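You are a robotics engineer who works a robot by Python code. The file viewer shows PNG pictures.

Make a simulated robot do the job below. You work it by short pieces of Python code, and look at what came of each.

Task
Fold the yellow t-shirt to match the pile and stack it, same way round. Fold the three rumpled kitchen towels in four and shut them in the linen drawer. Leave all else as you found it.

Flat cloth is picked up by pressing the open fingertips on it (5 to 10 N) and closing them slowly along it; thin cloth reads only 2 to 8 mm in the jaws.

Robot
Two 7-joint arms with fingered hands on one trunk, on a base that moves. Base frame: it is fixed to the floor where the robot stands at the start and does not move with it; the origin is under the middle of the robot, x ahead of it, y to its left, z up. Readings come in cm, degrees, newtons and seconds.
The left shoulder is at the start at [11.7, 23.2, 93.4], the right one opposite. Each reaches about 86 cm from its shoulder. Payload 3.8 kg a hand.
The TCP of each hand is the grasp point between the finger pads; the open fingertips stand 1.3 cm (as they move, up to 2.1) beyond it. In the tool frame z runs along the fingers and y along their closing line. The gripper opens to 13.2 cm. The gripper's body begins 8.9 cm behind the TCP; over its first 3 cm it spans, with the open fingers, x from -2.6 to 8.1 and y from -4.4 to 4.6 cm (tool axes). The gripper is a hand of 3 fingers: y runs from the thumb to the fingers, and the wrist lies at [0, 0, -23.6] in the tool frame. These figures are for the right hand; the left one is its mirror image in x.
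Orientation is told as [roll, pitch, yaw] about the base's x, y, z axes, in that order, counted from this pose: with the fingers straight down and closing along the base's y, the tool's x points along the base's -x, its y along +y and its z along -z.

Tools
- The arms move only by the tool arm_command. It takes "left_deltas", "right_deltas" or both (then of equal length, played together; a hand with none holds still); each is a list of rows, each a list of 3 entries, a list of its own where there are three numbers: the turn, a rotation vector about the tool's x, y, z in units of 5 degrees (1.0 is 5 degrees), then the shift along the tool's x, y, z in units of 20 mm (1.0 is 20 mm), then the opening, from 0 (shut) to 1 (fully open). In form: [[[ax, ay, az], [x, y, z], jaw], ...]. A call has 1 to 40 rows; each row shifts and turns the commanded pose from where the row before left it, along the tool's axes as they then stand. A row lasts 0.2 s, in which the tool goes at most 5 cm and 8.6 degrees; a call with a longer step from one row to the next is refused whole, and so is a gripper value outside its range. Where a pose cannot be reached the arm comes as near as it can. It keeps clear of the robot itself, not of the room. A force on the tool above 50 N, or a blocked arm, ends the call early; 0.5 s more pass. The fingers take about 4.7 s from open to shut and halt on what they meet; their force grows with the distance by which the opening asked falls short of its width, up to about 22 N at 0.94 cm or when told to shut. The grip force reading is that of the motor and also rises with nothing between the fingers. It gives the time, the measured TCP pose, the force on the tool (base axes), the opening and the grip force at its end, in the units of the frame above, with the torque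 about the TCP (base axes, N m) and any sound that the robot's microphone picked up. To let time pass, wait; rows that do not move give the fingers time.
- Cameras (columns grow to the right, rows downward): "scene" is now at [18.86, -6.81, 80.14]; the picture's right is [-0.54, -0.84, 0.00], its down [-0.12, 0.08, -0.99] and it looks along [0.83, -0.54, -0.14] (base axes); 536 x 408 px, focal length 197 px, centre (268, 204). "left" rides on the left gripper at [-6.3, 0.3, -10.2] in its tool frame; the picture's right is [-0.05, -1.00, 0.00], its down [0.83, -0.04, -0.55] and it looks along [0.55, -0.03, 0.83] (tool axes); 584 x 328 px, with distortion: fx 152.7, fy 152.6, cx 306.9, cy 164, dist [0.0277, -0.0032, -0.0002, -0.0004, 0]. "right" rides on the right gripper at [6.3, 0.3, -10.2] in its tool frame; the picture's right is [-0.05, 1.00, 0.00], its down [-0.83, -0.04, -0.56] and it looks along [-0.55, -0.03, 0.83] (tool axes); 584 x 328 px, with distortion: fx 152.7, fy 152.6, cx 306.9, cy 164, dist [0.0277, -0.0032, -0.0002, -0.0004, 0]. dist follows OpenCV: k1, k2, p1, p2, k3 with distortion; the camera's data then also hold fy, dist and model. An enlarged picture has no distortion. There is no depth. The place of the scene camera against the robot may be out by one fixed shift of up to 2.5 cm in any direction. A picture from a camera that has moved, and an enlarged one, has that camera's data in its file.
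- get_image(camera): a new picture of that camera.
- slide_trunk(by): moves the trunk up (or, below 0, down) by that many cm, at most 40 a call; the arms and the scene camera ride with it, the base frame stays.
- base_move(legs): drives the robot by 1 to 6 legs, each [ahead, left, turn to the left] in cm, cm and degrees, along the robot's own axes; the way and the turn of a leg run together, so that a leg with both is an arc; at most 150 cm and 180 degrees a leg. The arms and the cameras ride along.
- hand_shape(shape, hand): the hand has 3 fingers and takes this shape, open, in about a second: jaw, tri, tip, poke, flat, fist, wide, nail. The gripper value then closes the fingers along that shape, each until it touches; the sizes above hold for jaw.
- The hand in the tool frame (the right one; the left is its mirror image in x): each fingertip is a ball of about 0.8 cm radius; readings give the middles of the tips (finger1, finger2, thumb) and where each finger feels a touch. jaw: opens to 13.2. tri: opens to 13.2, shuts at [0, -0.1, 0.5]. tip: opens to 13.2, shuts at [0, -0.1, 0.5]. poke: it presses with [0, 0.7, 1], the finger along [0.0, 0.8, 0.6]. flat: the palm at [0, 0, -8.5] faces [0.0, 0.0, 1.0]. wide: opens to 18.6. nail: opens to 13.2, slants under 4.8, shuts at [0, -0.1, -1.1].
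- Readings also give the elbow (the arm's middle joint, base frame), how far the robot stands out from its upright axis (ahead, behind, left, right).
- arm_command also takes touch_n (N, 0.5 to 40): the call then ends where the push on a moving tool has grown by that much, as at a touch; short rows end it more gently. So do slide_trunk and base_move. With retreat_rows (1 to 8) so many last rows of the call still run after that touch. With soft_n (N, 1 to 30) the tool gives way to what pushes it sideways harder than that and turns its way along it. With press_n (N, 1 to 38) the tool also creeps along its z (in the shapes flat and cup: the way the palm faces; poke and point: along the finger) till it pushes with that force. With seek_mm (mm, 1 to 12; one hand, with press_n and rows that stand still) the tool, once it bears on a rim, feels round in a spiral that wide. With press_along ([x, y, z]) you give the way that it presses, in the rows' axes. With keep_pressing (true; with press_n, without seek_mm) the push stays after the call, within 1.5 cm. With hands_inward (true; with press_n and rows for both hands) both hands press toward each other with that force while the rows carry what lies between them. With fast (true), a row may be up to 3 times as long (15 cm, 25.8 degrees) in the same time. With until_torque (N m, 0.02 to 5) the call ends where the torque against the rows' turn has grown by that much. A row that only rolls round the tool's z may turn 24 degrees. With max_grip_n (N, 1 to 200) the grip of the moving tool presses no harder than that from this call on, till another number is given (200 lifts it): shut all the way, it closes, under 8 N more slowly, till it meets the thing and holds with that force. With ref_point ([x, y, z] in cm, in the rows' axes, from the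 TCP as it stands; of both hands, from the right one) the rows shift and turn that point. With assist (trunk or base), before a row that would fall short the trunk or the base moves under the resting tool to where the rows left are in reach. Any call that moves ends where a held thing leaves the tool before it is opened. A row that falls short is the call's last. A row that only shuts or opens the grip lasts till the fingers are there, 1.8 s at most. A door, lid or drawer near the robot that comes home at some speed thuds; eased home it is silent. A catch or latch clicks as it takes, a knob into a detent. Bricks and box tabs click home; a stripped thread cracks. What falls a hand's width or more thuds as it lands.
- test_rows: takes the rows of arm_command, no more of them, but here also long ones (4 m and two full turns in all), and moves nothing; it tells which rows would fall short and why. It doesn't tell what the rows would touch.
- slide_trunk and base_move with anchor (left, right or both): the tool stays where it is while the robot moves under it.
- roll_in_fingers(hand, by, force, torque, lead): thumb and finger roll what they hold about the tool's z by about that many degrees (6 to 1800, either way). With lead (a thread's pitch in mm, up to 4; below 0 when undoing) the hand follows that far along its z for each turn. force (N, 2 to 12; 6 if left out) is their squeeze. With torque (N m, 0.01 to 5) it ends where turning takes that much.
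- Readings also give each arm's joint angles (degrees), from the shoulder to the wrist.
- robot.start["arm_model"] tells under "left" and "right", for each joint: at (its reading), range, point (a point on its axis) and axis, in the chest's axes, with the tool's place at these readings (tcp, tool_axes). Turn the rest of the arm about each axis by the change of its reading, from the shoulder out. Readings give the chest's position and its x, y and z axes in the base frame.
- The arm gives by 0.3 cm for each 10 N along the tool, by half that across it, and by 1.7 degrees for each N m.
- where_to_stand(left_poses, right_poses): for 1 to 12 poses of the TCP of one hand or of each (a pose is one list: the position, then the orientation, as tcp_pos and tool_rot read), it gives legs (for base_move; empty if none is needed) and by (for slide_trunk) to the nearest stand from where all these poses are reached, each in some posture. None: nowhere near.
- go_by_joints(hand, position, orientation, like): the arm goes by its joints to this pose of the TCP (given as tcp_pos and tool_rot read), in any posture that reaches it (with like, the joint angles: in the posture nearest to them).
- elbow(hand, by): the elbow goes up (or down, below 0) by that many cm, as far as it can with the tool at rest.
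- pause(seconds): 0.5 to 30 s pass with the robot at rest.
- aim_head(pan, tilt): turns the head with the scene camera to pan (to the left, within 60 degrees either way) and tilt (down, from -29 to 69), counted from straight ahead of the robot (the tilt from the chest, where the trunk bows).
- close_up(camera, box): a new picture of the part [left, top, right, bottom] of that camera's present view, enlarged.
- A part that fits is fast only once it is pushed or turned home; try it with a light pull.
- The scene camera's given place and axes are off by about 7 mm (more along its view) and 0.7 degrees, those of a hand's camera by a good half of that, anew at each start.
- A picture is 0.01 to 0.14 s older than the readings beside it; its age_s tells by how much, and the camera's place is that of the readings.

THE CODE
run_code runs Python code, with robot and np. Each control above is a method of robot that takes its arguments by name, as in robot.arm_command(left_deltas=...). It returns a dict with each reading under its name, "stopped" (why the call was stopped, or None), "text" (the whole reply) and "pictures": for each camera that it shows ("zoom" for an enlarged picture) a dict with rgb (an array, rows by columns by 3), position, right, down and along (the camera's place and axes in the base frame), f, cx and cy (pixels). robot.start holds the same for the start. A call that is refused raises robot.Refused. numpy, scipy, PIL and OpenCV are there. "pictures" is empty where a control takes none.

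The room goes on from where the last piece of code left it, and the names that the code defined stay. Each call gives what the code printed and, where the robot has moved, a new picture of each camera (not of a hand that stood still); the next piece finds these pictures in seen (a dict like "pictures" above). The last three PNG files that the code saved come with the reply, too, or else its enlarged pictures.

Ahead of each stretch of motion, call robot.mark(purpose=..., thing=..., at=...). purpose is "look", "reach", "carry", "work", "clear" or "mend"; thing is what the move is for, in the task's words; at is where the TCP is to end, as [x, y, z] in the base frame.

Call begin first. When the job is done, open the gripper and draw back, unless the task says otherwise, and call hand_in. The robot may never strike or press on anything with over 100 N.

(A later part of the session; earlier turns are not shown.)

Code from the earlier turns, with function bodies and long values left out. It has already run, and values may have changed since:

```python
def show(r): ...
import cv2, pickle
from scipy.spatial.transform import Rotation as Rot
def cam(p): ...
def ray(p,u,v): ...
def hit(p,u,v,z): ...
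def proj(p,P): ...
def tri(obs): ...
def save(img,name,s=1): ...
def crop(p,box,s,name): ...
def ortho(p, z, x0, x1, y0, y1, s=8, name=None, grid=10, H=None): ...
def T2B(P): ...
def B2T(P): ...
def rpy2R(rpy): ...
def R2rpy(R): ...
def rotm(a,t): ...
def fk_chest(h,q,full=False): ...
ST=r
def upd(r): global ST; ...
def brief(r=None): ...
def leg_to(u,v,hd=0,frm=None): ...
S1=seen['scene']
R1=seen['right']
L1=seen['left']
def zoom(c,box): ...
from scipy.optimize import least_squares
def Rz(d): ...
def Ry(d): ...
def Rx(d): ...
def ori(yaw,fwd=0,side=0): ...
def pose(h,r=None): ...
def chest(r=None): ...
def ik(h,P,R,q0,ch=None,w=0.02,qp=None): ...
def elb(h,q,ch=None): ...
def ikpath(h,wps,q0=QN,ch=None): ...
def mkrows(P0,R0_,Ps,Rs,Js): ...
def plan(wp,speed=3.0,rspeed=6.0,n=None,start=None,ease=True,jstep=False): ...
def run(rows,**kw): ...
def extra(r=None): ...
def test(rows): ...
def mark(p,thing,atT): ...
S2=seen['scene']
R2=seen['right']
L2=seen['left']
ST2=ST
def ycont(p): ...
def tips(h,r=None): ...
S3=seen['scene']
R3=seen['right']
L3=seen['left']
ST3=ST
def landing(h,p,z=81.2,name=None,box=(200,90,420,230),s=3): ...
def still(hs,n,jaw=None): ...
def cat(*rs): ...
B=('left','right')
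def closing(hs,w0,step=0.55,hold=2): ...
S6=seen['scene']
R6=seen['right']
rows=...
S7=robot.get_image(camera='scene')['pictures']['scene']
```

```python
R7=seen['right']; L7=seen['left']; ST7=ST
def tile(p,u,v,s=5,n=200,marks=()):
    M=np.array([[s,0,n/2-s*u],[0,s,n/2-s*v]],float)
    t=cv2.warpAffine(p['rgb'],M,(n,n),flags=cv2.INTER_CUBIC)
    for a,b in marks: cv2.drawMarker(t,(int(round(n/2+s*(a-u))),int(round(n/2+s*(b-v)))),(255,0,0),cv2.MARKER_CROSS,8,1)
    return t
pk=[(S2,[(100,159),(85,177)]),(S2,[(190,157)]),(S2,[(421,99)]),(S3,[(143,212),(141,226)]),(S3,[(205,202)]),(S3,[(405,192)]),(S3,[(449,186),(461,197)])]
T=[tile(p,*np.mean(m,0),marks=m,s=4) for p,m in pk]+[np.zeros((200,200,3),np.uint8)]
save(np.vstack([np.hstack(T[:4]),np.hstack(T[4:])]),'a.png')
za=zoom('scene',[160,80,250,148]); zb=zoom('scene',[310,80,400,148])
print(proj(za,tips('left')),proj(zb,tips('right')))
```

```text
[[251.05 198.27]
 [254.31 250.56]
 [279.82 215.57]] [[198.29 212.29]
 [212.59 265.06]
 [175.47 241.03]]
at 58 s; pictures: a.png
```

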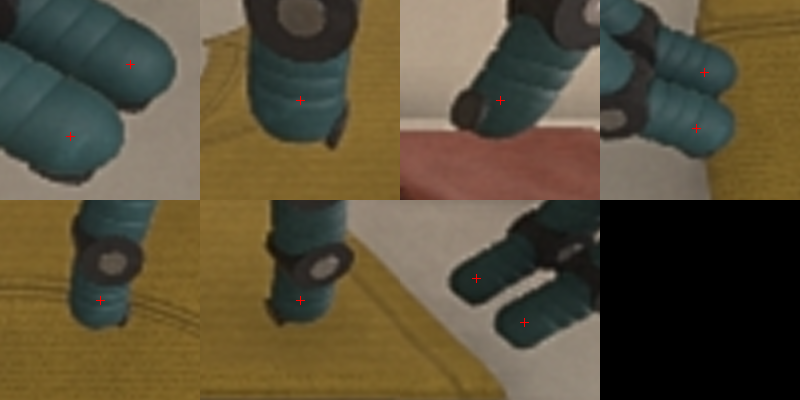

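```python
def corr(p,x):
    q=dict(p); A=np.stack([p['right'],p['down'],p['along']],1); A2=A@Rot.from_rotvec(np.radians(x[3:6])).as_matrix()
    q['position']=np.array(p['position'])+A@x[:3]; q['right'],q['down'],q['along']=A2.T; return q
FE={ 'A':[(S1,0,457,216),(R1,2,325.3,131),(L1,1,395,104.3),(R2,2,332.5,112.7),(L2,1,547,124.3),(R3,2,353,151)],
     'B':[(S1,0,157.5,286),(R1,2,527,72),(L1,1,260.5,131),(R2,2,142.5,174.5),(L2,1,293.5,131.5),(L3,1,281,184),(R3,2,62,233)],
     'C':[(S1,0,256.5,238),(R1,2,453,110),(L1,1,292.5,113),(R2,2,174.7,144),(L2,1,365.5,109.3),(R3,2,100,196)],
     'D':[(S1,0,248,217),(R1,2,453,125),(L1,1,289,99),(R2,2,155,124.7),(L2,1,366,78),(L3,1,384,149),(R3,2,60,169)],
     'E':[(S1,0,365,122),(R1,2,324,222)]}
tl2,tr2,tl3,tr3=tips('left',ST2),tips('right',ST2),tips('left',ST3),tips('right',ST3)
TP=[(S2,tl2[0],100.5,159),(S2,tl2[1],86,176),(S2,tl2[2],190,157),(S2,tr2[2],421,99),(S3,tl3[0],143.5,212),(S3,tl3[1],142,226),(S3,tl3[2],205,202),(S3,tr3[2],405,192),(S3,tr3[0],449,186),(S3,tr3[1],461,197)]
keys=list(FE)
def res(x):
    C=x[:18].reshape(3,6); z=x[18]; P=x[19:].reshape(-1,2); r=[]
    for i,k in enumerate(keys):
        X=np.array([*P[i],z])
        for p,c,u,v in FE[k]:
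            dist=np.linalg.norm(X-p['position']); sg=np.hypot(0.8,0.2*p['f']/dist)
            r+=list((proj(corr(p,C[c]),X)[0]-[u,v])/sg)
    for p,X,u,v in TP:
        dist=np.linalg.norm(X-p['position']); sg=np.hypot(0.8,0.35*p['f']/dist)
        r+=list((proj(corr(p,C[0]),X)[0]-[u,v])/sg)
    r+=list(C[0]/[1.5,1.5,1.5,.6,.6,.6])+list(C[1]/.4)+list(C[2]/.4)+[(z-80.6)/.25]
    return np.array(r)
x0=np.concatenate([np.zeros(18),[80.6],np.array([hit(FE[k][1][0],*FE[k][1][2:],80.6)[:2] for k in keys]).ravel()])
s=least_squares(res,x0,loss='soft_l1'); CAL=s.x[:18].reshape(3,6)
print(CAL,s.x[18],np.sqrt(np.mean(s.fun**2)))
print(dict(zip(keys,[B2T([*p,0])[:2].round(1) for p in s.x[19:].reshape(-1,2)])))
CI={'scene':0,'left':1,'right':2}
def pic(c): return corr(robot.get_image(camera=c)['pictures'][c],CAL[CI[c]])
def zoom(c,box): return corr(robot.close_up(camera=c,box=[int(b) for b in box])['pictures']['zoom'],CAL[CI[c]]) if c=='scene' else zoomh(c,box)
def zoomh(c,box):
    return corr(robot.close_up(camera=c,box=[int(b) for b in box])['pictures']['zoom'],CAL[CI[c]])
def HT(p,u,v,z=80.7): return B2T(hit(p,u,v,z))
S=corr(S7,CAL[0])
for n,uv in dict(hem=(462,196),under=(274,229),tip=(204,324),neck=(141,187),slv=(292,251)).items(): print(n,HT(S,*uv))
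S1c=corr(S1,CAL[0])
for n,uv in dict(fartip=(232,110),farunder=(259,122),neckN=(143,170),neckF=(166,142),edgeL=(100,375),edgeR=(450,375),back=(300,103)).items(): print(n,HT(S1c,*uv))
ortho(S,80.7,-5,65,45,120,s=9,name='a.png',H=T2B,grid=5);
```

```text
[[-0.65  0.28  0.79 -0.45 -0.11 -0.35]
 [-0.18  0.19 -0.68 -0.99  0.09 -0.7 ]
 [ 0.07  0.08  1.36 -0.04 -0.06  0.22]] 80.68339212464181 0.8794468616544772
{'A': array([16.6, 59.9]), 'B': array([ 6.6, 96.9]), 'C': array([12.7, 87.1]), 'D': array([16.2, 88.4]), 'E': array([51.1, 60.2])}
hem [24.33 55.78 80.7 ]
under [17.54 84.62 80.7 ]
tip [ 6.72 90.91 80.7 ]
neck [ 26.1  105.72  80.7 ]
slv [14.26 82.6  80.7 ]
fartip [60.82 96.99 80.7 ]
farunder [51.13 88.41 80.7 ]
neckN [ 27.57 108.13  80.7 ]
neckF [ 38.82 108.42  80.7 ]
edgeL [-0.18 98.11 80.7 ]
edgeR [ 0.05 71.95 80.7 ]
back [68.37 75.59 80.7 ]
at 58 s; pictures: a.png
```

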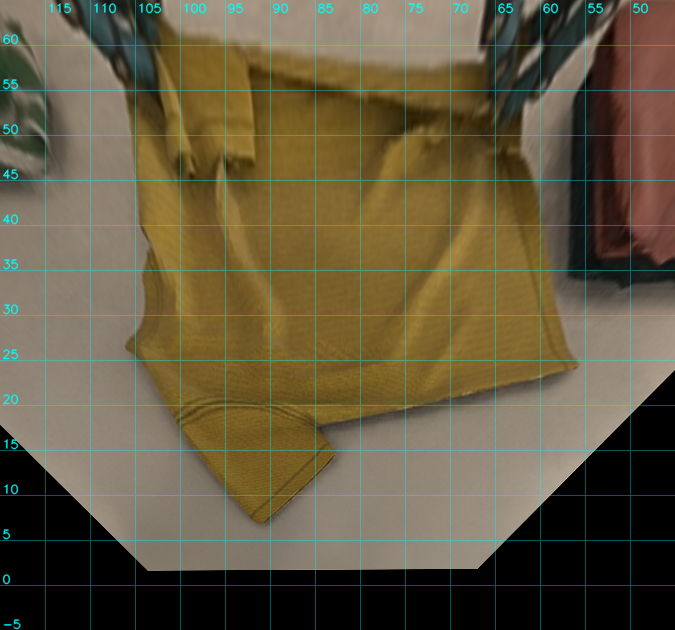

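```python
mark('work','fold the far side of the yellow t-shirt in',(44.5,66.5,83))
rows=plan({'right':[((46.8,66.9,85.8),ori(190,27,0)),((44.5,66.5,83.0),ori(192,17,0))],
           'left':[((40.5,97.6,88.5),ori(20,18,0)),((32.6,96.0,83.2),ori(28,2,0))]},speed=1.7,rspeed=4)
test(rows)
run(rows); brief(); extra()
def top(c='scene',box=(-5,65,45,120),z=80.7,name='a.png',s=9,p=None):
    p=p or pic(c); ortho(p,z,*box,s=s,name=name,H=T2B,grid=5); return p
S=top()
```

```text
TEST 13 every row is in reach
left fingertips at the last pose, as now bent (base frame): [[92.6, 79.7, 83.0], [90.3, 79.1, 82.9], [91.8, 78.3, 83.1]]
right fingertips at the last pose, as now bent (base frame): [[99.9, 47.2, 83.2], [97.6, 47.0, 82.4], [98.7, 48.4, 82.8]]
t=60.8 stop=None
 l T=[32.59, 95.96, 83.24] rot=[-0.9, -2.0, 18.6] F=[0.2, -1.0, -0.1] w=0.50 gf=21.9 q=[83.9, 40.0, -77.2, 78.9, -98.6, 77.8, -5.3]
 r T=[44.52, 66.52, 83.0] rot=[3.3, 16.5, -177.1] F=[0.0, 1.0, 0.5] w=0.90 gf=22.3 q=[83.6, 39.6, -77.8, 60.6, -104.2, 63.6, -59.6]
 base T=[-21.0, 84.7] hd=0.0
  | left joints allow a turn about the tool's z of: [160.0, -180.0]
  | right joints allow a turn about the tool's z of: [240.0, -110.0]
at 61 s; pictures: scene, right, left, a.png
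```

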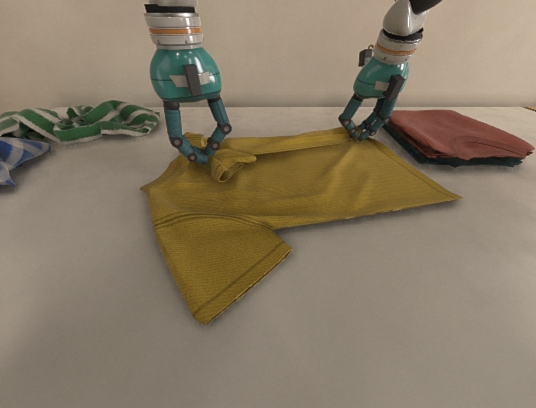

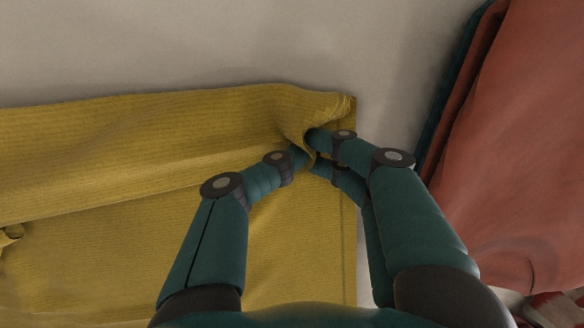

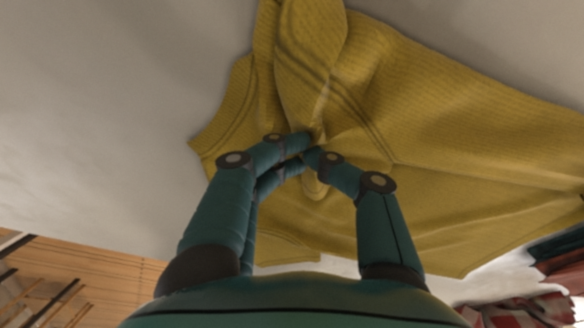

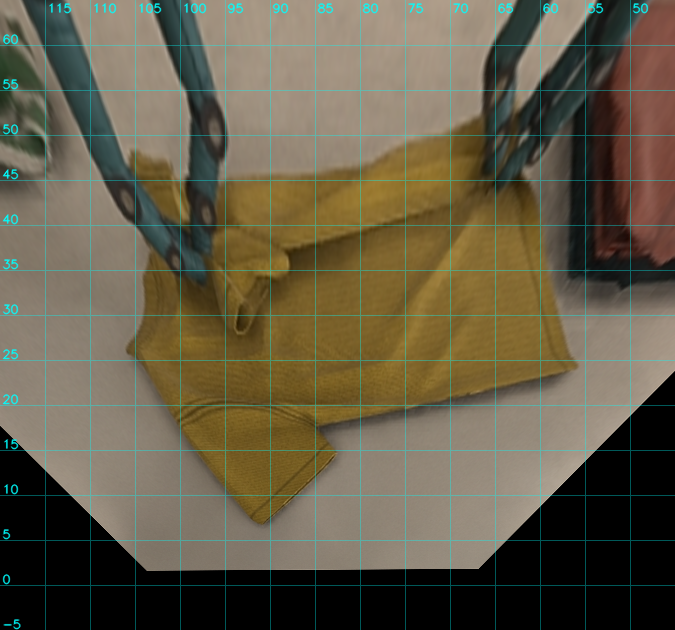

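```python
Rr=top('right',box=(15,65,40,115),z=81.2,name='a.png'); Ll=top('left',box=(5,55,45,120),z=81.2,name='b.png')
def SF(P,o=(24.3,55.8),ang=13.2):
    a=np.radians(ang); d=np.array(P)[:2]-o; return np.array([d@[np.cos(a),np.sin(a)],d@[-np.sin(a),np.cos(a)]])
for uv in [(355,97),(280,83),(150,95),(0,108),(200,185),(0,226)]: print('R',uv,HT(Rr,*uv,81.3),SF(HT(Rr,*uv,81.3)))
for uv in [(580,105),(480,75),(400,35),(350,10),(188,143),(463,277),(252,50)]: print('L',uv,HT(Ll,*uv,81.),SF(HT(Ll,*uv,81.)))
za=zoom('scene',[130,110,300,240])
```

```text
R (355, 97) [48.92 63.44 81.3 ] [25.71  1.82]
R (280, 83) [49.02 68.88 81.3 ] [27.06  7.09]
R (150, 95) [46.89 77.42 81.3 ] [26.93 15.89]
R (0, 108) [44.61 86.59 81.3 ] [26.81 25.34]
R (200, 185) [40.5  74.64 81.3 ] [20.07 14.64]
R (0, 226) [35.03 89.97 81.3 ] [18.25 30.82]
L (580, 105) [46.65 78.81 81.  ] [27.02 17.3 ]
L (480, 75) [43.72 87.94 81.  ] [26.25 26.86]
L (400, 35) [42.25 94.89 81.  ] [26.41 33.96]
L (350, 10) [41.45 98.51 81.  ] [26.45 37.67]
L (188, 143) [ 26.67 105.56  81.  ] [13.67 47.9 ]
L (463, 277) [23.7  55.59 81.  ] [-0.63 -0.06]
L (252, 50) [ 36.41 102.99  81.  ] [22.57 43.18]
at 61 s; pictures: a.png, b.png
```

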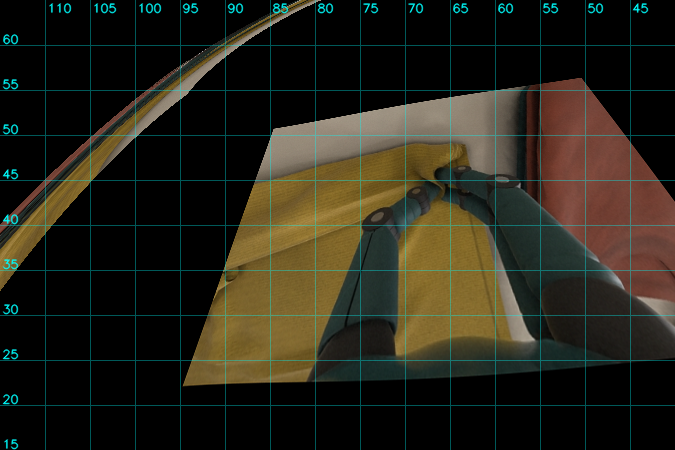

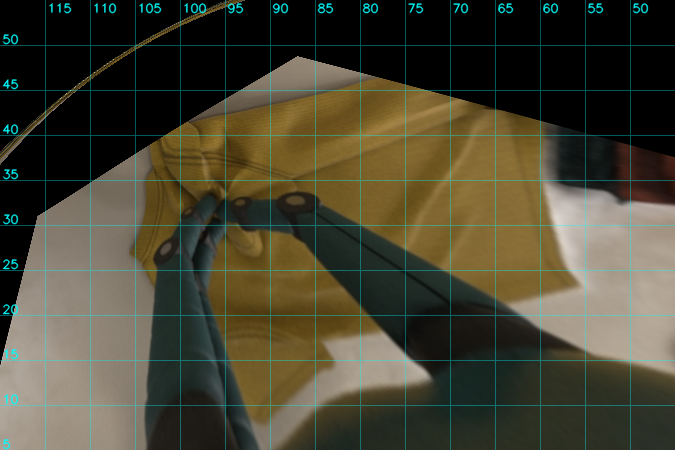

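```python
mark('clear','yellow t-shirt',(40,65,91))
run(still(B,8,jaw=5.0))
rows=plan({'right':[((44,66.4,87),ori(192,17,0)),((36,63,93),ori(192,8,0))],
           'left':[((32.5,96.0,87.5),ori(28,2,0)),((26,95.0,94),ori(30,0,0))]},speed=2.2)
run(rows); brief(); extra(); S=top()
```

```text
t=65.5 stop=None
 l T=[26.1, 95.07, 94.03] rot=[-0.3, 0.1, 20.9] F=[-0.1, -0.1, 0.0] w=5.04 gf=0.2 q=[90.9, 48.8, -71.5, 98.5, -90.0, 88.3, 8.8]
 r T=[35.92, 62.91, 92.92] rot=[1.9, 7.8, -177.1] F=[0.0, 0.0, -0.1] w=4.97 gf=0.0 q=[89.7, 57.2, -75.7, 85.0, -93.4, 78.9, -54.4]
 base T=[-21.0, 84.7] hd=-0.1
  | left joints allow a turn about the tool's z of: [180.0, -160.0]
  | right joints allow a turn about the tool's z of: [230.0, -110.0]
at 65 s; pictures: scene, right, left, a.png
```

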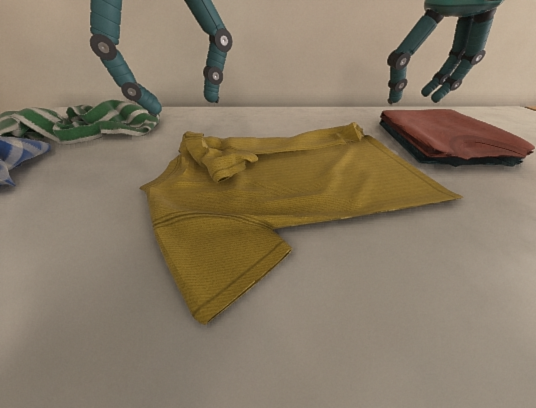

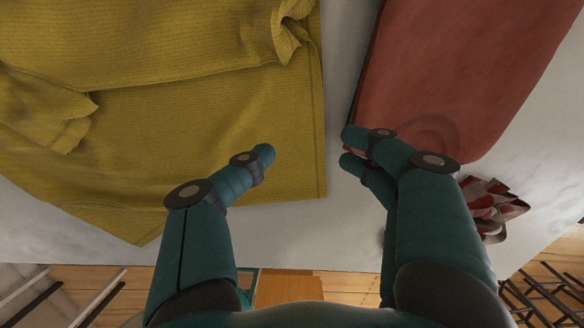

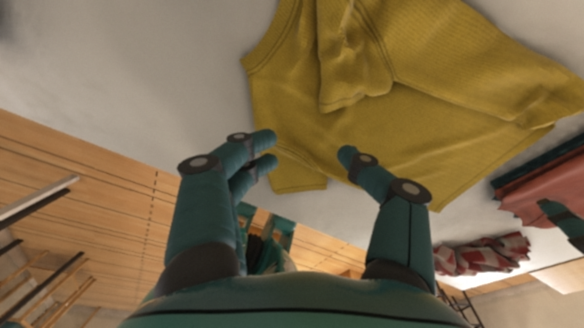

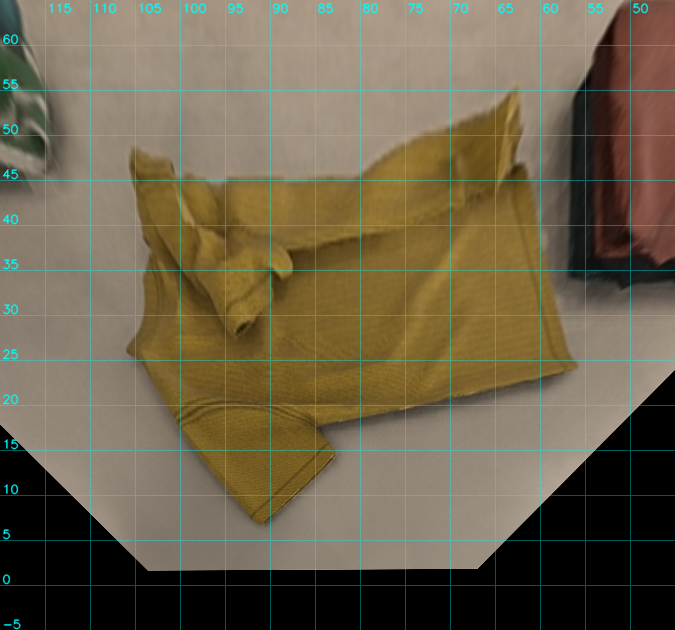

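```python
za=zoom('scene',[130,105,280,220]); zb=zoom('scene',[280,100,400,190]); zc=zoom('right',[130,0,350,124])
```

```text
at 65 s; pictures: 066_zoom.png, 067_zoom.png, 068_zoom.png
```

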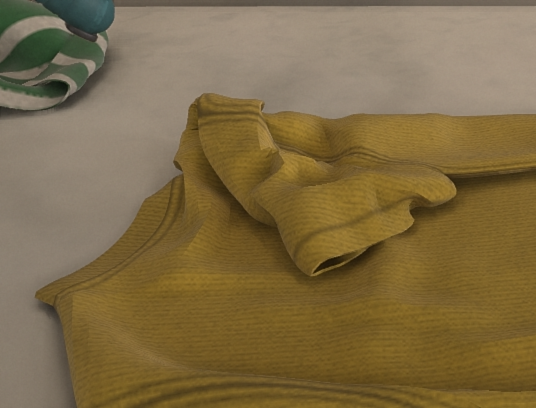

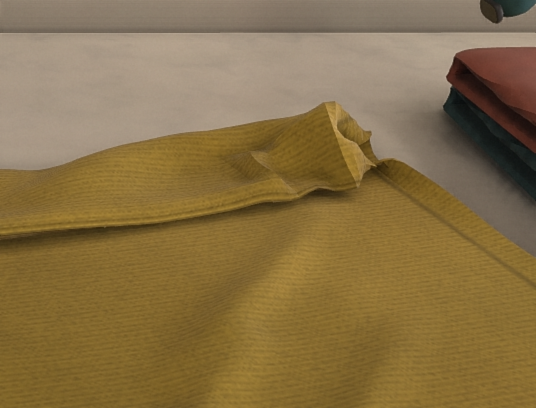

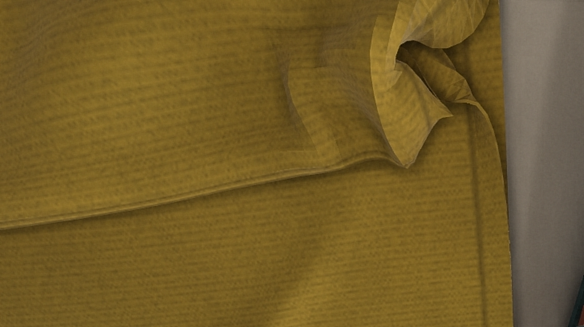

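```python
SO=np.array([24.3,55.8]); SA=13.2
def FS(a,l,z): 
    t=np.radians(SA); return (SO[0]+a*np.cos(t)-l*np.sin(t),SO[1]+a*np.sin(t)+l*np.cos(t),z)
mark('work','smooth the yellow t-shirt',FS(21,33,83))
rows=plan({'right':[(FS(22,7.5,88),ori(192,17),1.2),(FS(23,6,84.0),ori(193,20),1.2)],
           'left':[(FS(19,33,88.5),ori(90),4.6),(FS(20.7,32.5,84),ori(103),4.6)]},speed=2.2,rspeed=7)
test(rows); run(rows); brief()
run(still(B,8),press_n=5); brief(); extra()
```

```text
TEST 13 every row is in reach
left fingertips at the last pose, as now bent (base frame): [[91.9, 75.3, 83.5], [92.1, 72.9, 83.5], [98.7, 74.5, 83.5]]
right fingertips at the last pose, as now bent (base frame): [[101.1, 44.9, 84.2], [98.8, 44.7, 83.4], [99.5, 51.4, 83.4]]
t=68.6 stop=None
 l T=[36.95, 92.22, 83.96] rot=[0.2, -0.1, 93.8] F=[0.0, -0.3, -0.1] w=4.57 gf=0.0 q=[87.8, 27.7, -75.3, 56.5, -95.4, 81.0, 59.5]
 r T=[45.32, 66.95, 84.02] rot=[4.4, 19.5, -175.1] F=[0.3, 0.3, 0.1] w=1.19 gf=0.0 q=[84.8, 40.7, -79.0, 63.1, -106.0, 61.4, -58.3]
 base T=[-21.0, 84.7] hd=-0.1
t=70.8 stop=None
 l T=[36.88, 92.25, 82.31] rot=[0.2, -0.1, 93.7] F=[0.4, -0.4, 0.2] w=4.57 gf=0.1 q=[86.6, 26.7, -75.8, 55.1, -96.1, 79.5, 58.8]
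 r T=[45.76, 66.98, 82.86] rot=[4.4, 19.5, -175.2] F=[-0.1, -0.1, 2.3] w=1.26 gf=0.1 q=[84.1, 39.0, -79.1, 60.0, -106.0, 60.3, -59.7]
 base T=[-21.0, 84.7] hd=-0.1
  | left_mean force: [-0.04, -0.34, 0.1]
  | right_mean force: [-0.06, 0.08, 1.1]
  | left joints allow a turn about the tool's z of: [230.0, -110.0]
  | right joints allow a turn about the tool's z of: [240.0, -110.0]
at 71 s; pictures: scene, right, left
```

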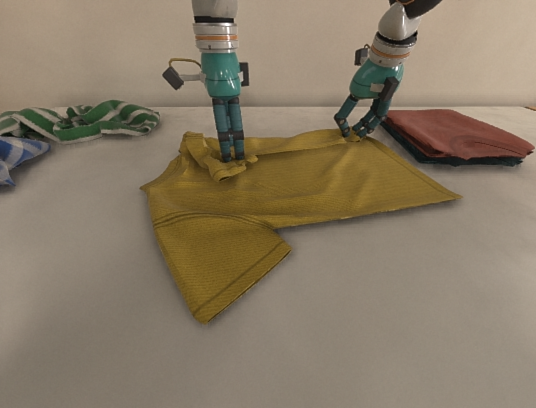

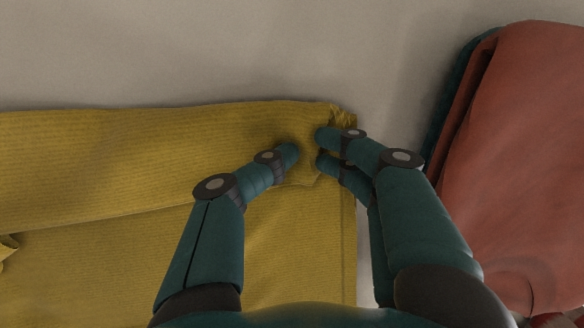

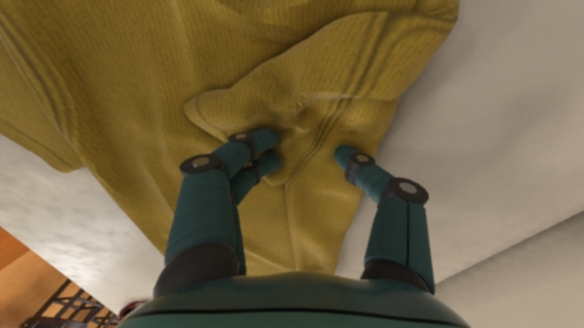

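```python
run(still(['right'],5),press_n=7,keep_pressing=True); brief()
mark('work','smooth the yellow t-shirt',FS(20.7,44.5,82.2))
rows=cat(still(['left'],3),plan({'left':[(FS(20.7,44.5,82.3),ori(103))]},n=12))
run(rows,press_n=2.5); brief(); extra(); S=top()
```

```text
t=72.2 stop=None
 l T=[36.87, 92.25, 82.31] rot=[0.2, -0.1, 93.7] F=[-0.1, -0.4, 0.2] w=4.57 gf=0.0 q=[86.6, 26.6, -75.8, 54.9, -96.1, 79.5, 58.7]
 r T=[45.91, 67.05, 82.78] rot=[4.6, 19.5, -175.1] F=[-1.7, -0.4, 6.5] w=1.12 gf=0.1 q=[84.2, 38.5, -79.2, 59.2, -106.0, 60.2, -60.0]
 base T=[-21.0, 84.7] hd=-0.1
t=75.7 stop=None
 l T=[34.28, 103.51, 81.67] rot=[-0.2, 0.2, 93.6] F=[0.2, -5.8, 2.2] w=4.68 gf=0.0 q=[80.2, 45.7, -75.4, 73.9, -96.4, 77.0, 57.9]
 r T=[45.88, 67.29, 82.8] rot=[4.3, 19.7, -175.0] F=[-0.5, 3.4, 7.1] w=1.33 gf=0.1 q=[84.2, 38.5, -79.1, 59.4, -106.0, 60.0, -60.0]
 base T=[-21.0, 84.7] hd=-0.1
  | right_still pressing with: 7
  | left joints allow a turn about the tool's z of: [230.0, -110.0]
at 76 s; pictures: scene, left, a.png
```

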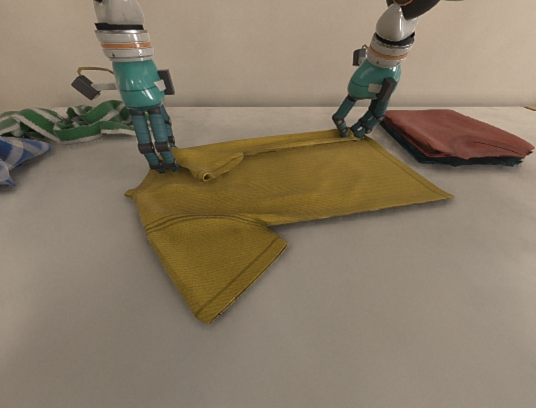

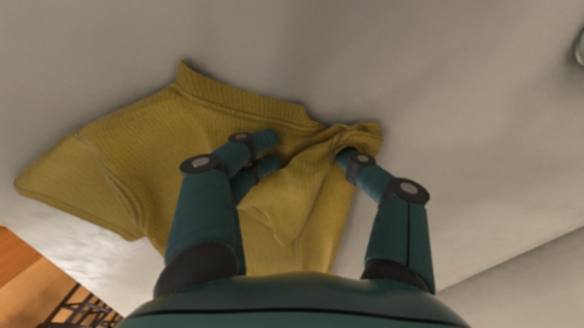

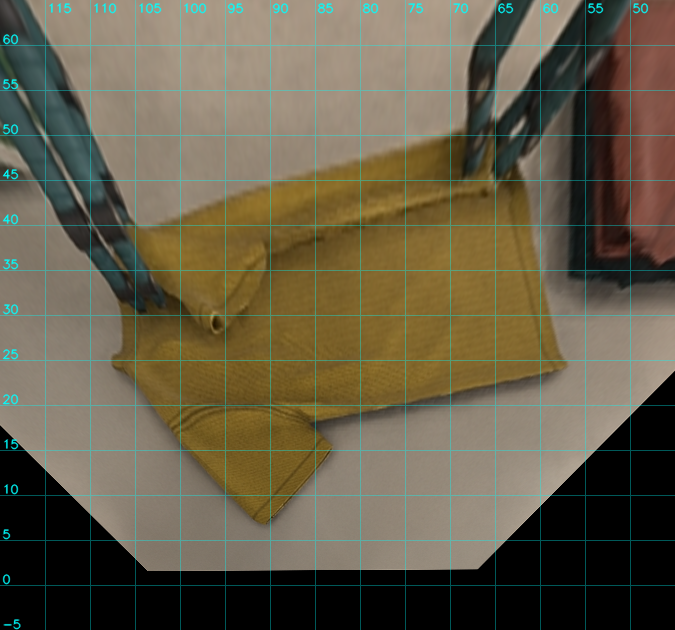

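```python
for n,uv in dict(hem=(453,196),under=(268,226),tip=(205,324),slv=(287,244)).items(): print(n,HT(S,*uv))
SO=np.array([24.3,57.3]); SA=12.1
mark('reach','yellow t-shirt, near sleeve and hem corner',FS(1.4,3.0,85))
rows=plan({'right':[((45.5,67,87),ori(193,19),3.2),(FS(12,4,90),ori(192,8),3.2),(FS(1.4,3.0,85.5),ori(192),3.2)],
           'left':[((34.4,102.8,87),ori(103),3.2),(FS(7,40,90),ori(102),3.2),(FS(-6.1,35.9,85),ori(102),3.2)]},speed=2.8)
test(rows); run(rows); brief(); S=top()
```

```text
hem [24.3  57.11 80.7 ]
under [18.02 85.37 80.7 ]
tip [ 6.68 90.81 80.7 ]
slv [15.21 83.09 80.7 ]
TEST 14 every row is in reach
left fingertips at the last pose, as now bent (base frame): [[66.3, 78.5, 84.5], [66.5, 76.1, 84.5], [72.7, 77.7, 84.5]]
right fingertips at the last pose, as now bent (base frame): [[79.7, 43.4, 84.7], [77.3, 43.4, 84.7], [78.4, 46.4, 84.8]]
STOPPED stopped in row 4 (left hand): the held thing left the tool; the commanded pose is now the measured one
t=77.0 stop=stopped in row 4 (left hand): the held thing left the tool; the commanded pose is now the measured one
 l T=[33.67, 102.5, 87.84] rot=[-0.1, -0.2, 94.0] F=[-0.3, -0.3, -0.3] w=2.99 gf=0.1 q=[85.0, 48.5, -73.3, 79.5, -93.6, 83.1, 62.0]
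 r T=[44.58, 66.35, 87.62] rot=[4.3, 16.5, -175.8] F=[-0.2, 0.6, 0.0] w=3.35 gf=0.0 q=[87.9, 42.7, -77.8, 64.5, -102.2, 67.6, -59.6]
 base T=[-21.0, 84.7] hd=0.0
at 77 s; pictures: scene, right, left, a.png
```

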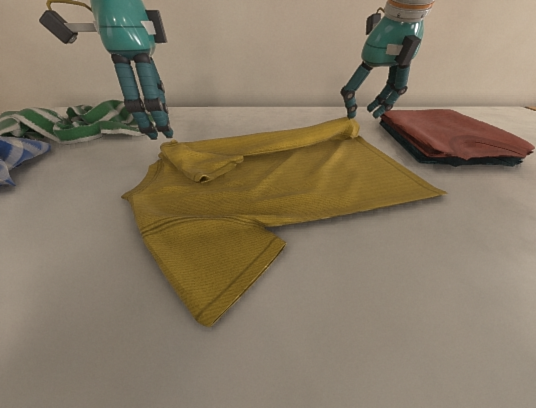

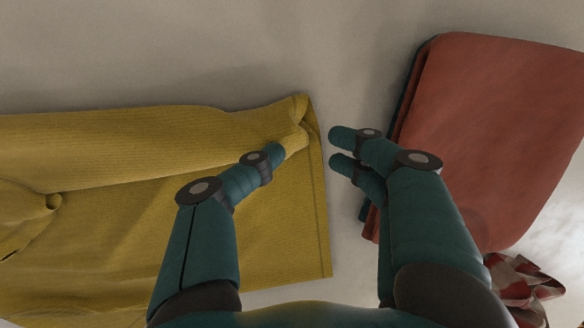

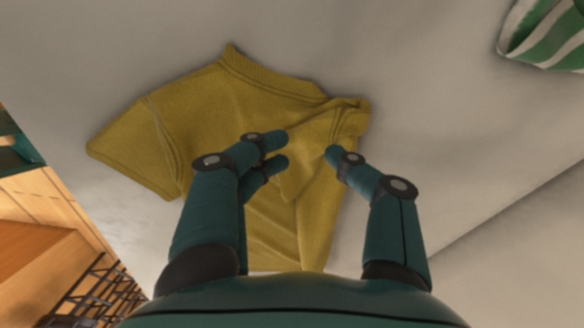

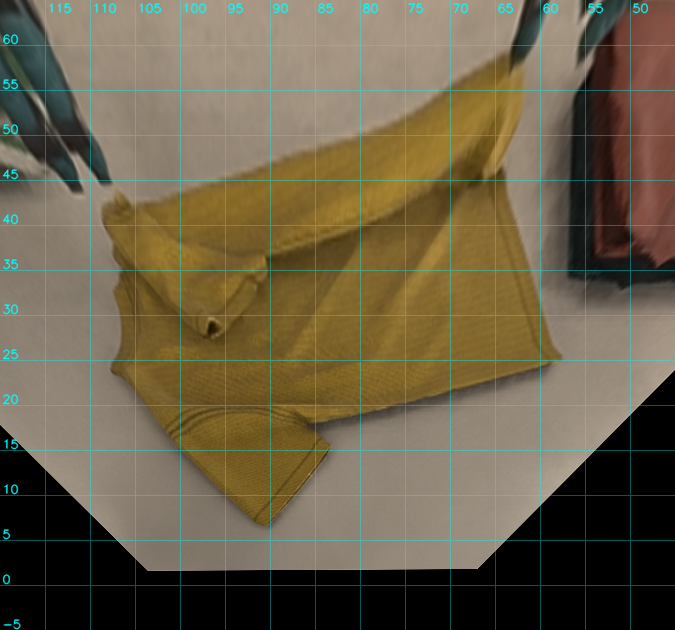

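```python
Rr=pic('right'); Ll=pic('left')
for n,uv in dict(hem=(447,193),under=(267,226),tip=(205,326),slv=(287,242),neck=(122,196)).items(): print(n,HT(S,*uv))
print('hem R',HT(Rr,331,277),'crease R',HT(Rr,305,93,82),HT(Rr,200,105,82),HT(Rr,0,114,81.5))
print('L neck',HT(Ll,229,42),HT(Ll,312,79),'corner',HT(Ll,368,100,81.5),'crease',HT(Ll,352,170,81.3),HT(Ll,325,268,81.3),'tip',HT(Ll,85,150))
SO=np.array([24.7,58.0]); SA=13.4
print([SF(x,SO,SA) for x in (HT(S,205,326),HT(S,287,242),HT(S,122,196),HT(Rr,305,93,82),HT(Rr,200,105,82),HT(Rr,0,114,81.5),HT(Ll,352,170,81.3),HT(Ll,368,100,81.5))])
mark('reach','yellow t-shirt, near sleeve and hem corner',FS(1.4,3.0,85))
rows=plan({'right':[(FS(10,3.5,89),ori(192,7),3.2),(FS(1.4,3.0,85.),ori(193),3.2)],
           'left':[(FS(5,39,89),ori(102),3.2),(FS(-6.4,35.9,84.5),ori(103),3.2)]},speed=2.8)
run(rows); brief()
save(np.hstack([landing('left',pic('left'),z=80.7,s=2),landing('right',pic('right'),z=80.7,s=2)]),'a.png')
```

```text
hem [25.02 57.6  80.7 ]
under [18.03 85.51 80.7 ]
tip [ 6.55 90.78 80.7 ]
slv [15.51 83.09 80.7 ]
neck [ 23.84 107.52  80.7 ]
hem R [24.76 58.97 80.7 ] crease R [49.32 66.88 82.  ] [46.64 76.29 82.  ] [42.98 92.94 81.5 ]
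L neck [ 24.42 107.69  80.7 ] [ 32.55 107.16  80.7 ] corner [ 38.74 107.09  81.5 ] crease [41.41 98.14 81.3 ] [48.73 67.92 81.3 ] tip [ 6.82 90.45 80.7 ]
[array([-10.06,  36.09]), array([-3.13, 26.53]), array([10.64, 48.37]), array([26.01,  2.93]), array([25.58, 12.7 ]), array([25.88, 29.75]), array([25.56, 35.17]), array([25.04, 44.5 ])]
t=80.0 stop=None
 l T=[10.11, 91.4, 84.52] rot=[-0.1, -0.2, 93.6] F=[0.0, -0.3, -0.1] w=3.10 gf=0.0 q=[80.1, 43.4, -78.9, 125.6, -106.6, 85.4, 112.0]
 r T=[25.36, 61.26, 84.98] rot=[0.1, -0.1, -176.3] F=[0.0, -0.2, 0.2] w=3.28 gf=0.0 q=[79.6, 64.0, -78.0, 102.1, -95.1, 75.7, -47.1]
 base T=[-21.0, 84.7] hd=0.0
at 80 s; pictures: scene, right, left, a.png
```

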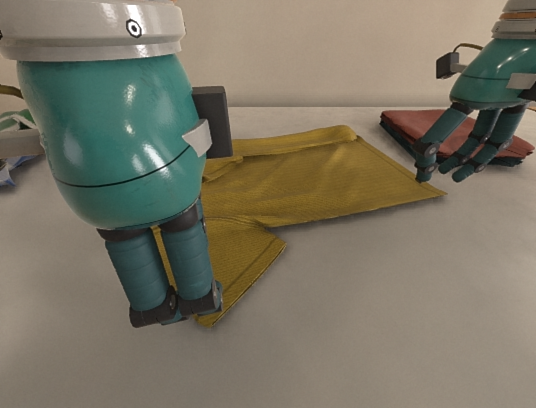

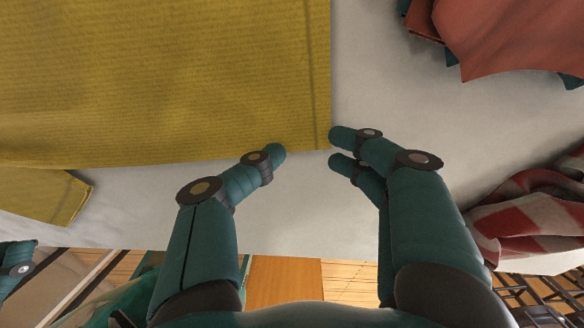

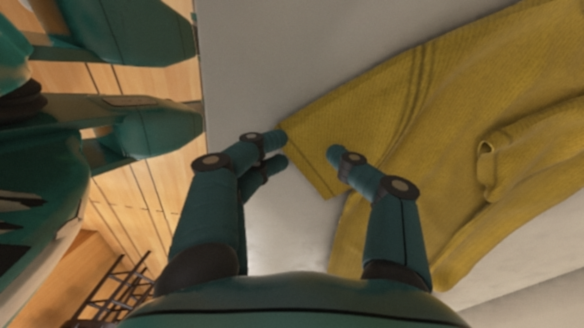

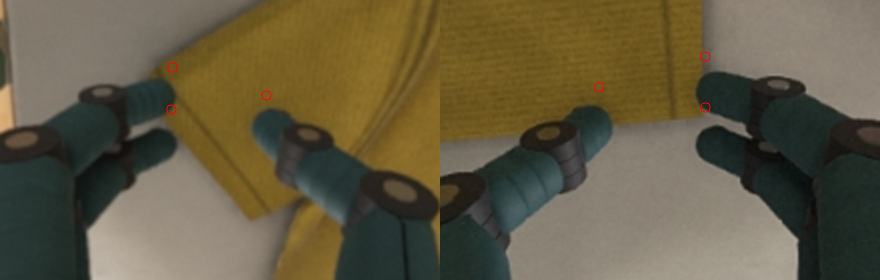

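```python
def closing(hs,w0,step=0.55,hold=2,follow=0.0):
    "follow: share of the closing by which the tool shifts toward the thumb (0.5 keeps the thumb still, -0.5 the fingers)"
    ws=list(np.arange(w0-step,1.0,-step))+[0]*(1+hold); out={}
    for h in hs:
        f=follow[h] if isinstance(follow,dict) else follow
        rows=[]; w=w0
        for x in ws:
            d=w-max(x,0.6); w=max(x,0.6)
            rows.append([[0,0,0],[0,float(-f*d/2),0],float(x/13.2)])
        out[h+'_deltas']=rows
    return out
rows=plan({'left':[(FS(-5.9,36.2,82.0),ori(103))],'right':[(FS(1.4,3.7,82.6),ori(193))]},n=4)
run(rows); run(still(B,5),press_n=7); brief()
run(closing(B,3.2,follow=0.5),press_n=7); brief(); extra()
```

```text
t=82.7 stop=None
 l T=[10.62, 91.84, 81.53] rot=[0.0, 0.5, 94.0] F=[0.4, 0.9, 9.2] w=3.20 gf=0.1 q=[76.7, 43.4, -80.8, 123.0, -110.8, 82.7, 109.9]
 r T=[25.3, 61.92, 82.12] rot=[0.2, 0.0, -176.4] F=[-1.3, -0.5, 9.1] w=3.28 gf=0.1 q=[77.3, 61.4, -79.1, 100.4, -97.9, 73.5, -46.2]
 base T=[-21.0, 84.7] hd=-0.1
t=84.6 stop=None
 l T=[11.74, 92.08, 81.23] rot=[0.2, 0.5, 94.0] F=[-2.1, -0.8, 9.5] w=0.90 gf=21.8 q=[76.6, 43.9, -80.6, 120.9, -110.2, 81.8, 107.2]
 r T=[24.94, 63.16, 81.89] rot=[-0.1, 0.3, -175.9] F=[-0.6, -2.1, 10.9] w=1.04 gf=22.4 q=[77.3, 60.1, -79.1, 101.0, -98.7, 73.4, -44.8]
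 base T=[-21.0, 84.7] hd=-0.1
  | left_mean force: [-2.12, -0.26, 9.61]
  | right_mean force: [-0.21, -2.03, 9.88]
  | left joints allow a turn about the tool's z of: [290.0, -80.0]
  | right joints allow a turn about the tool's z of: [220.0, -120.0]
at 85 s; pictures: scene, right, left
```

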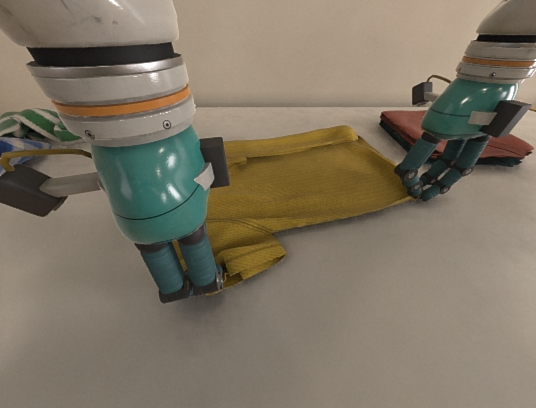

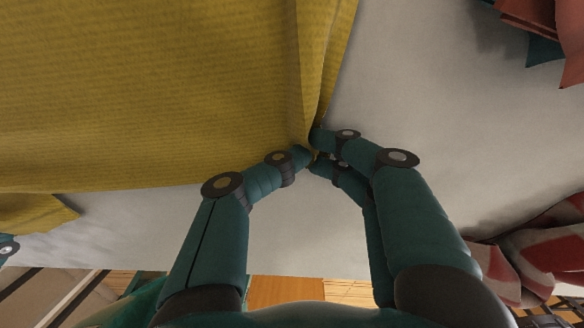

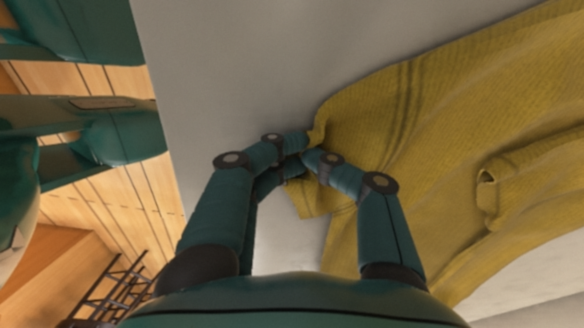

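```python
mark('work','fold the near side of the yellow t-shirt in',FS(11.1,5,83.5))
rows=plan({'left':[(FS(-2,36.2,87),ori(103,3)),(FS(5,36.2,91),ori(103,-3)),(FS(12,36.2,89),ori(103,-10)),(FS(16.8,36.2,84.5),ori(103,-14))],
           'right':[(FS(2.5,5,85),ori(193,2)),(FS(6,5,87.3),ori(193,-3)),(FS(9.5,5,86),ori(193,-8)),(FS(11.1,5,83.6),ori(193,-10))]},speed=1.8)
test(rows); run(rows); brief(); extra(); S=top()
```

```text
TEST 18 every row is in reach
left fingertips at the last pose, as now bent (base frame): [[91.2, 81.0, 84.1], [91.3, 78.6, 84.0], [92.4, 79.9, 84.2]]
right fingertips at the last pose, as now bent (base frame): [[89.6, 47.6, 82.5], [87.3, 47.5, 82.9], [88.4, 48.8, 83.1]]
t=88.7 stop=None
 l T=[32.77, 97.15, 84.25] rot=[13.3, -3.3, 93.4] F=[0.1, -0.4, 0.0] w=0.22 gf=22.4 q=[85.5, 31.7, -73.6, 55.3, -87.5, 91.4, 53.3]
 r T=[34.37, 65.42, 83.11] rot=[-2.2, -10.0, -176.3] F=[-0.1, 0.5, 1.5] w=0.47 gf=21.6 q=[84.3, 39.6, -77.4, 57.9, -86.3, 85.8, -68.1]
 base T=[-21.0, 84.7] hd=-0.1
  | left joints allow a turn about the tool's z of: [220.0, -120.0]
  | right joints allow a turn about the tool's z of: [240.0, -100.0]
at 89 s; pictures: scene, right, left, a.png
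```

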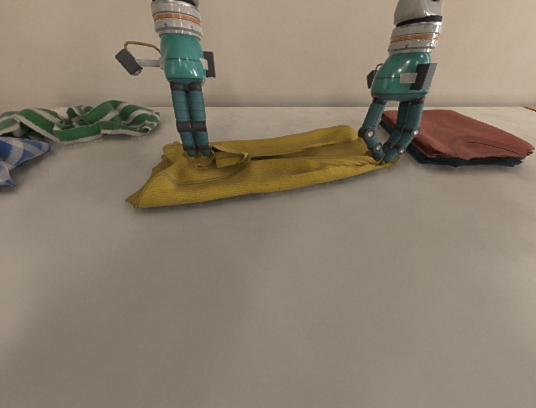

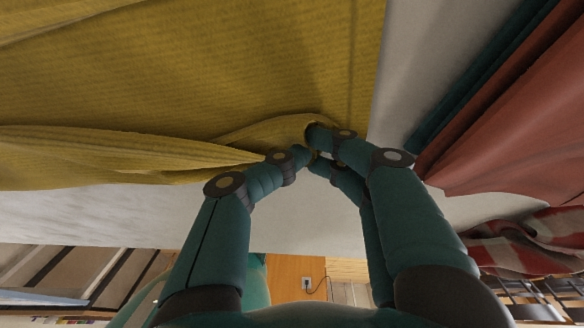

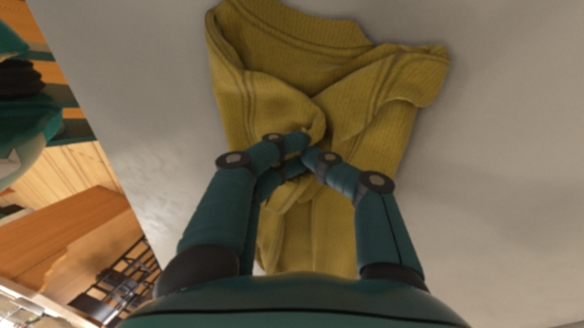

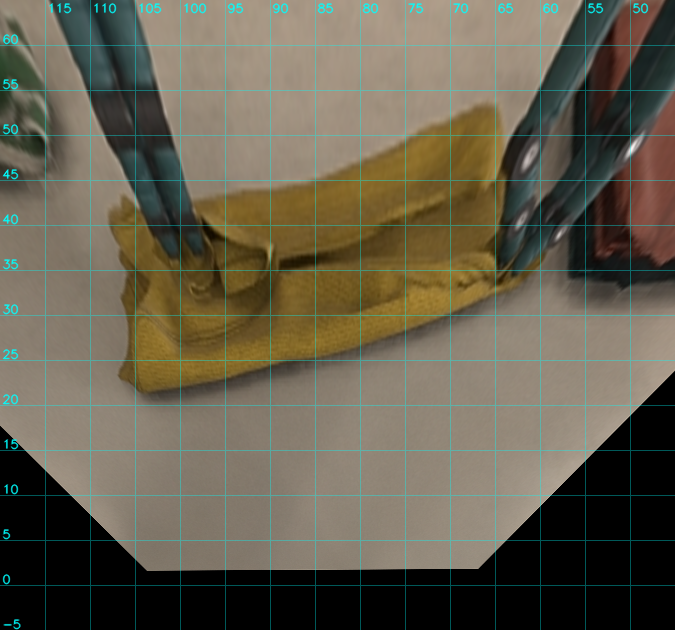

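```python
mark('clear','yellow t-shirt',FS(12,12,93))
run(still(B,6,jaw=3.6))
rows=plan({'left':[(FS(17.3,36.4,88.5),ori(103,-12)),(FS(15,39,94),ori(100,-3))],
           'right':[(FS(11.6,5,87.5),ori(193,-9)),(FS(11,8,93),ori(193,-2))]},speed=2.2)
run(rows); brief(); extra(); S=top(); za=zoom('scene',[110,100,270,222]); zb=zoom('scene',[260,95,420,217])
```

```text
t=92.7 stop=None
 l T=[30.25, 99.3, 93.99] rot=[2.8, -0.8, 90.7] F=[0.1, -0.1, -0.2] w=3.56 gf=0.1 q=[89.3, 48.9, -69.8, 86.1, -88.7, 91.5, 65.8]
 r T=[33.58, 68.36, 92.97] rot=[-0.5, -2.2, -176.2] F=[-0.3, 0.3, -0.2] w=3.49 gf=0.1 q=[91.4, 47.9, -74.4, 77.3, -87.1, 87.8, -54.6]
 base T=[-21.0, 84.7] hd=-0.1
  | left joints allow a turn about the tool's z of: [230.0, -100.0]
  | right joints allow a turn about the tool's z of: [230.0, -110.0]
at 93 s; pictures: scene, right, left, a.png
```

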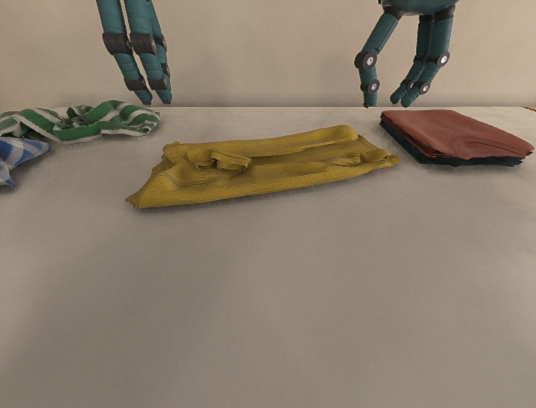

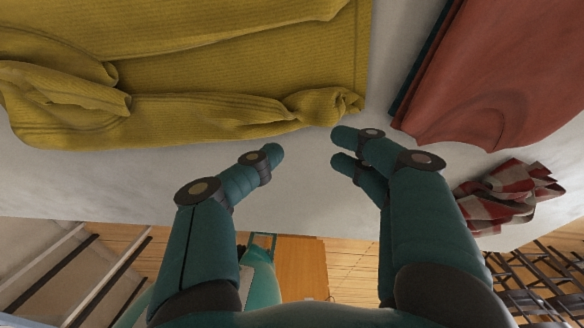

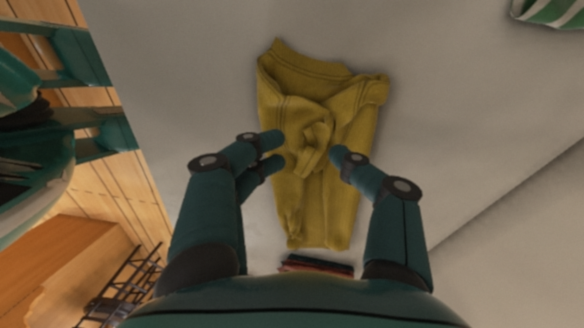

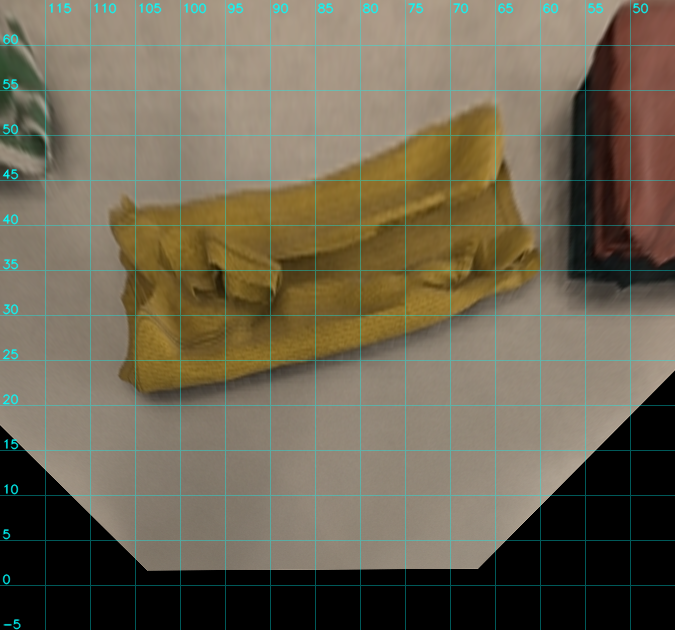

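```python
Ll=pic('left'); Rr=pic('right')
zl=zoom('left',[220,20,430,160]); zs=zoom('scene',[110,120,270,230])
ortho(Ll,81.3,15,58,52,114,s=11,name='a.png',H=T2B,grid=5); save(zl['rgb'],'b.png'); save(zs['rgb'],'c.png')
c=lambda p,k: corr(p,CAL[CI[k]])
print('pile',[ (B2T(tri(o)[0]).round(1),tri(o)[1]) for o in [[(c(R1,'right'),314.5,231.5),(c(S1,'scene'),378,108.5)],[(c(R1,'right'),266,234),(c(S1,'scene'),446,106.5)],[(c(R1,'right'),295,184),(c(S1,'scene'),455.5,150),(c(R6,'right'),419,178)],[(c(R1,'right'),260,186.5),(c(S1,'scene'),510.5,148),(c(R6,'right'),513,176)],[(c(R1,'right'),248.5,195),(c(S1,'scene'),520,140.5)]]])
```

```text
pile [(array([53. , 56.8, 83.2]), [0.53, 0.53]), (array([52.4, 39.8, 84. ]), [0.55, 0.55]), (array([31.8, 51.3, 82.2]), [0.67, 0.73, 0.53]), (array([31.8, 41.4, 82.6]), [0.65, 0.68, 0.44]), (array([33.3, 38.4, 83.8]), [0.33, 0.33])]
at 93 s; pictures: a.png, b.png, c.png
```

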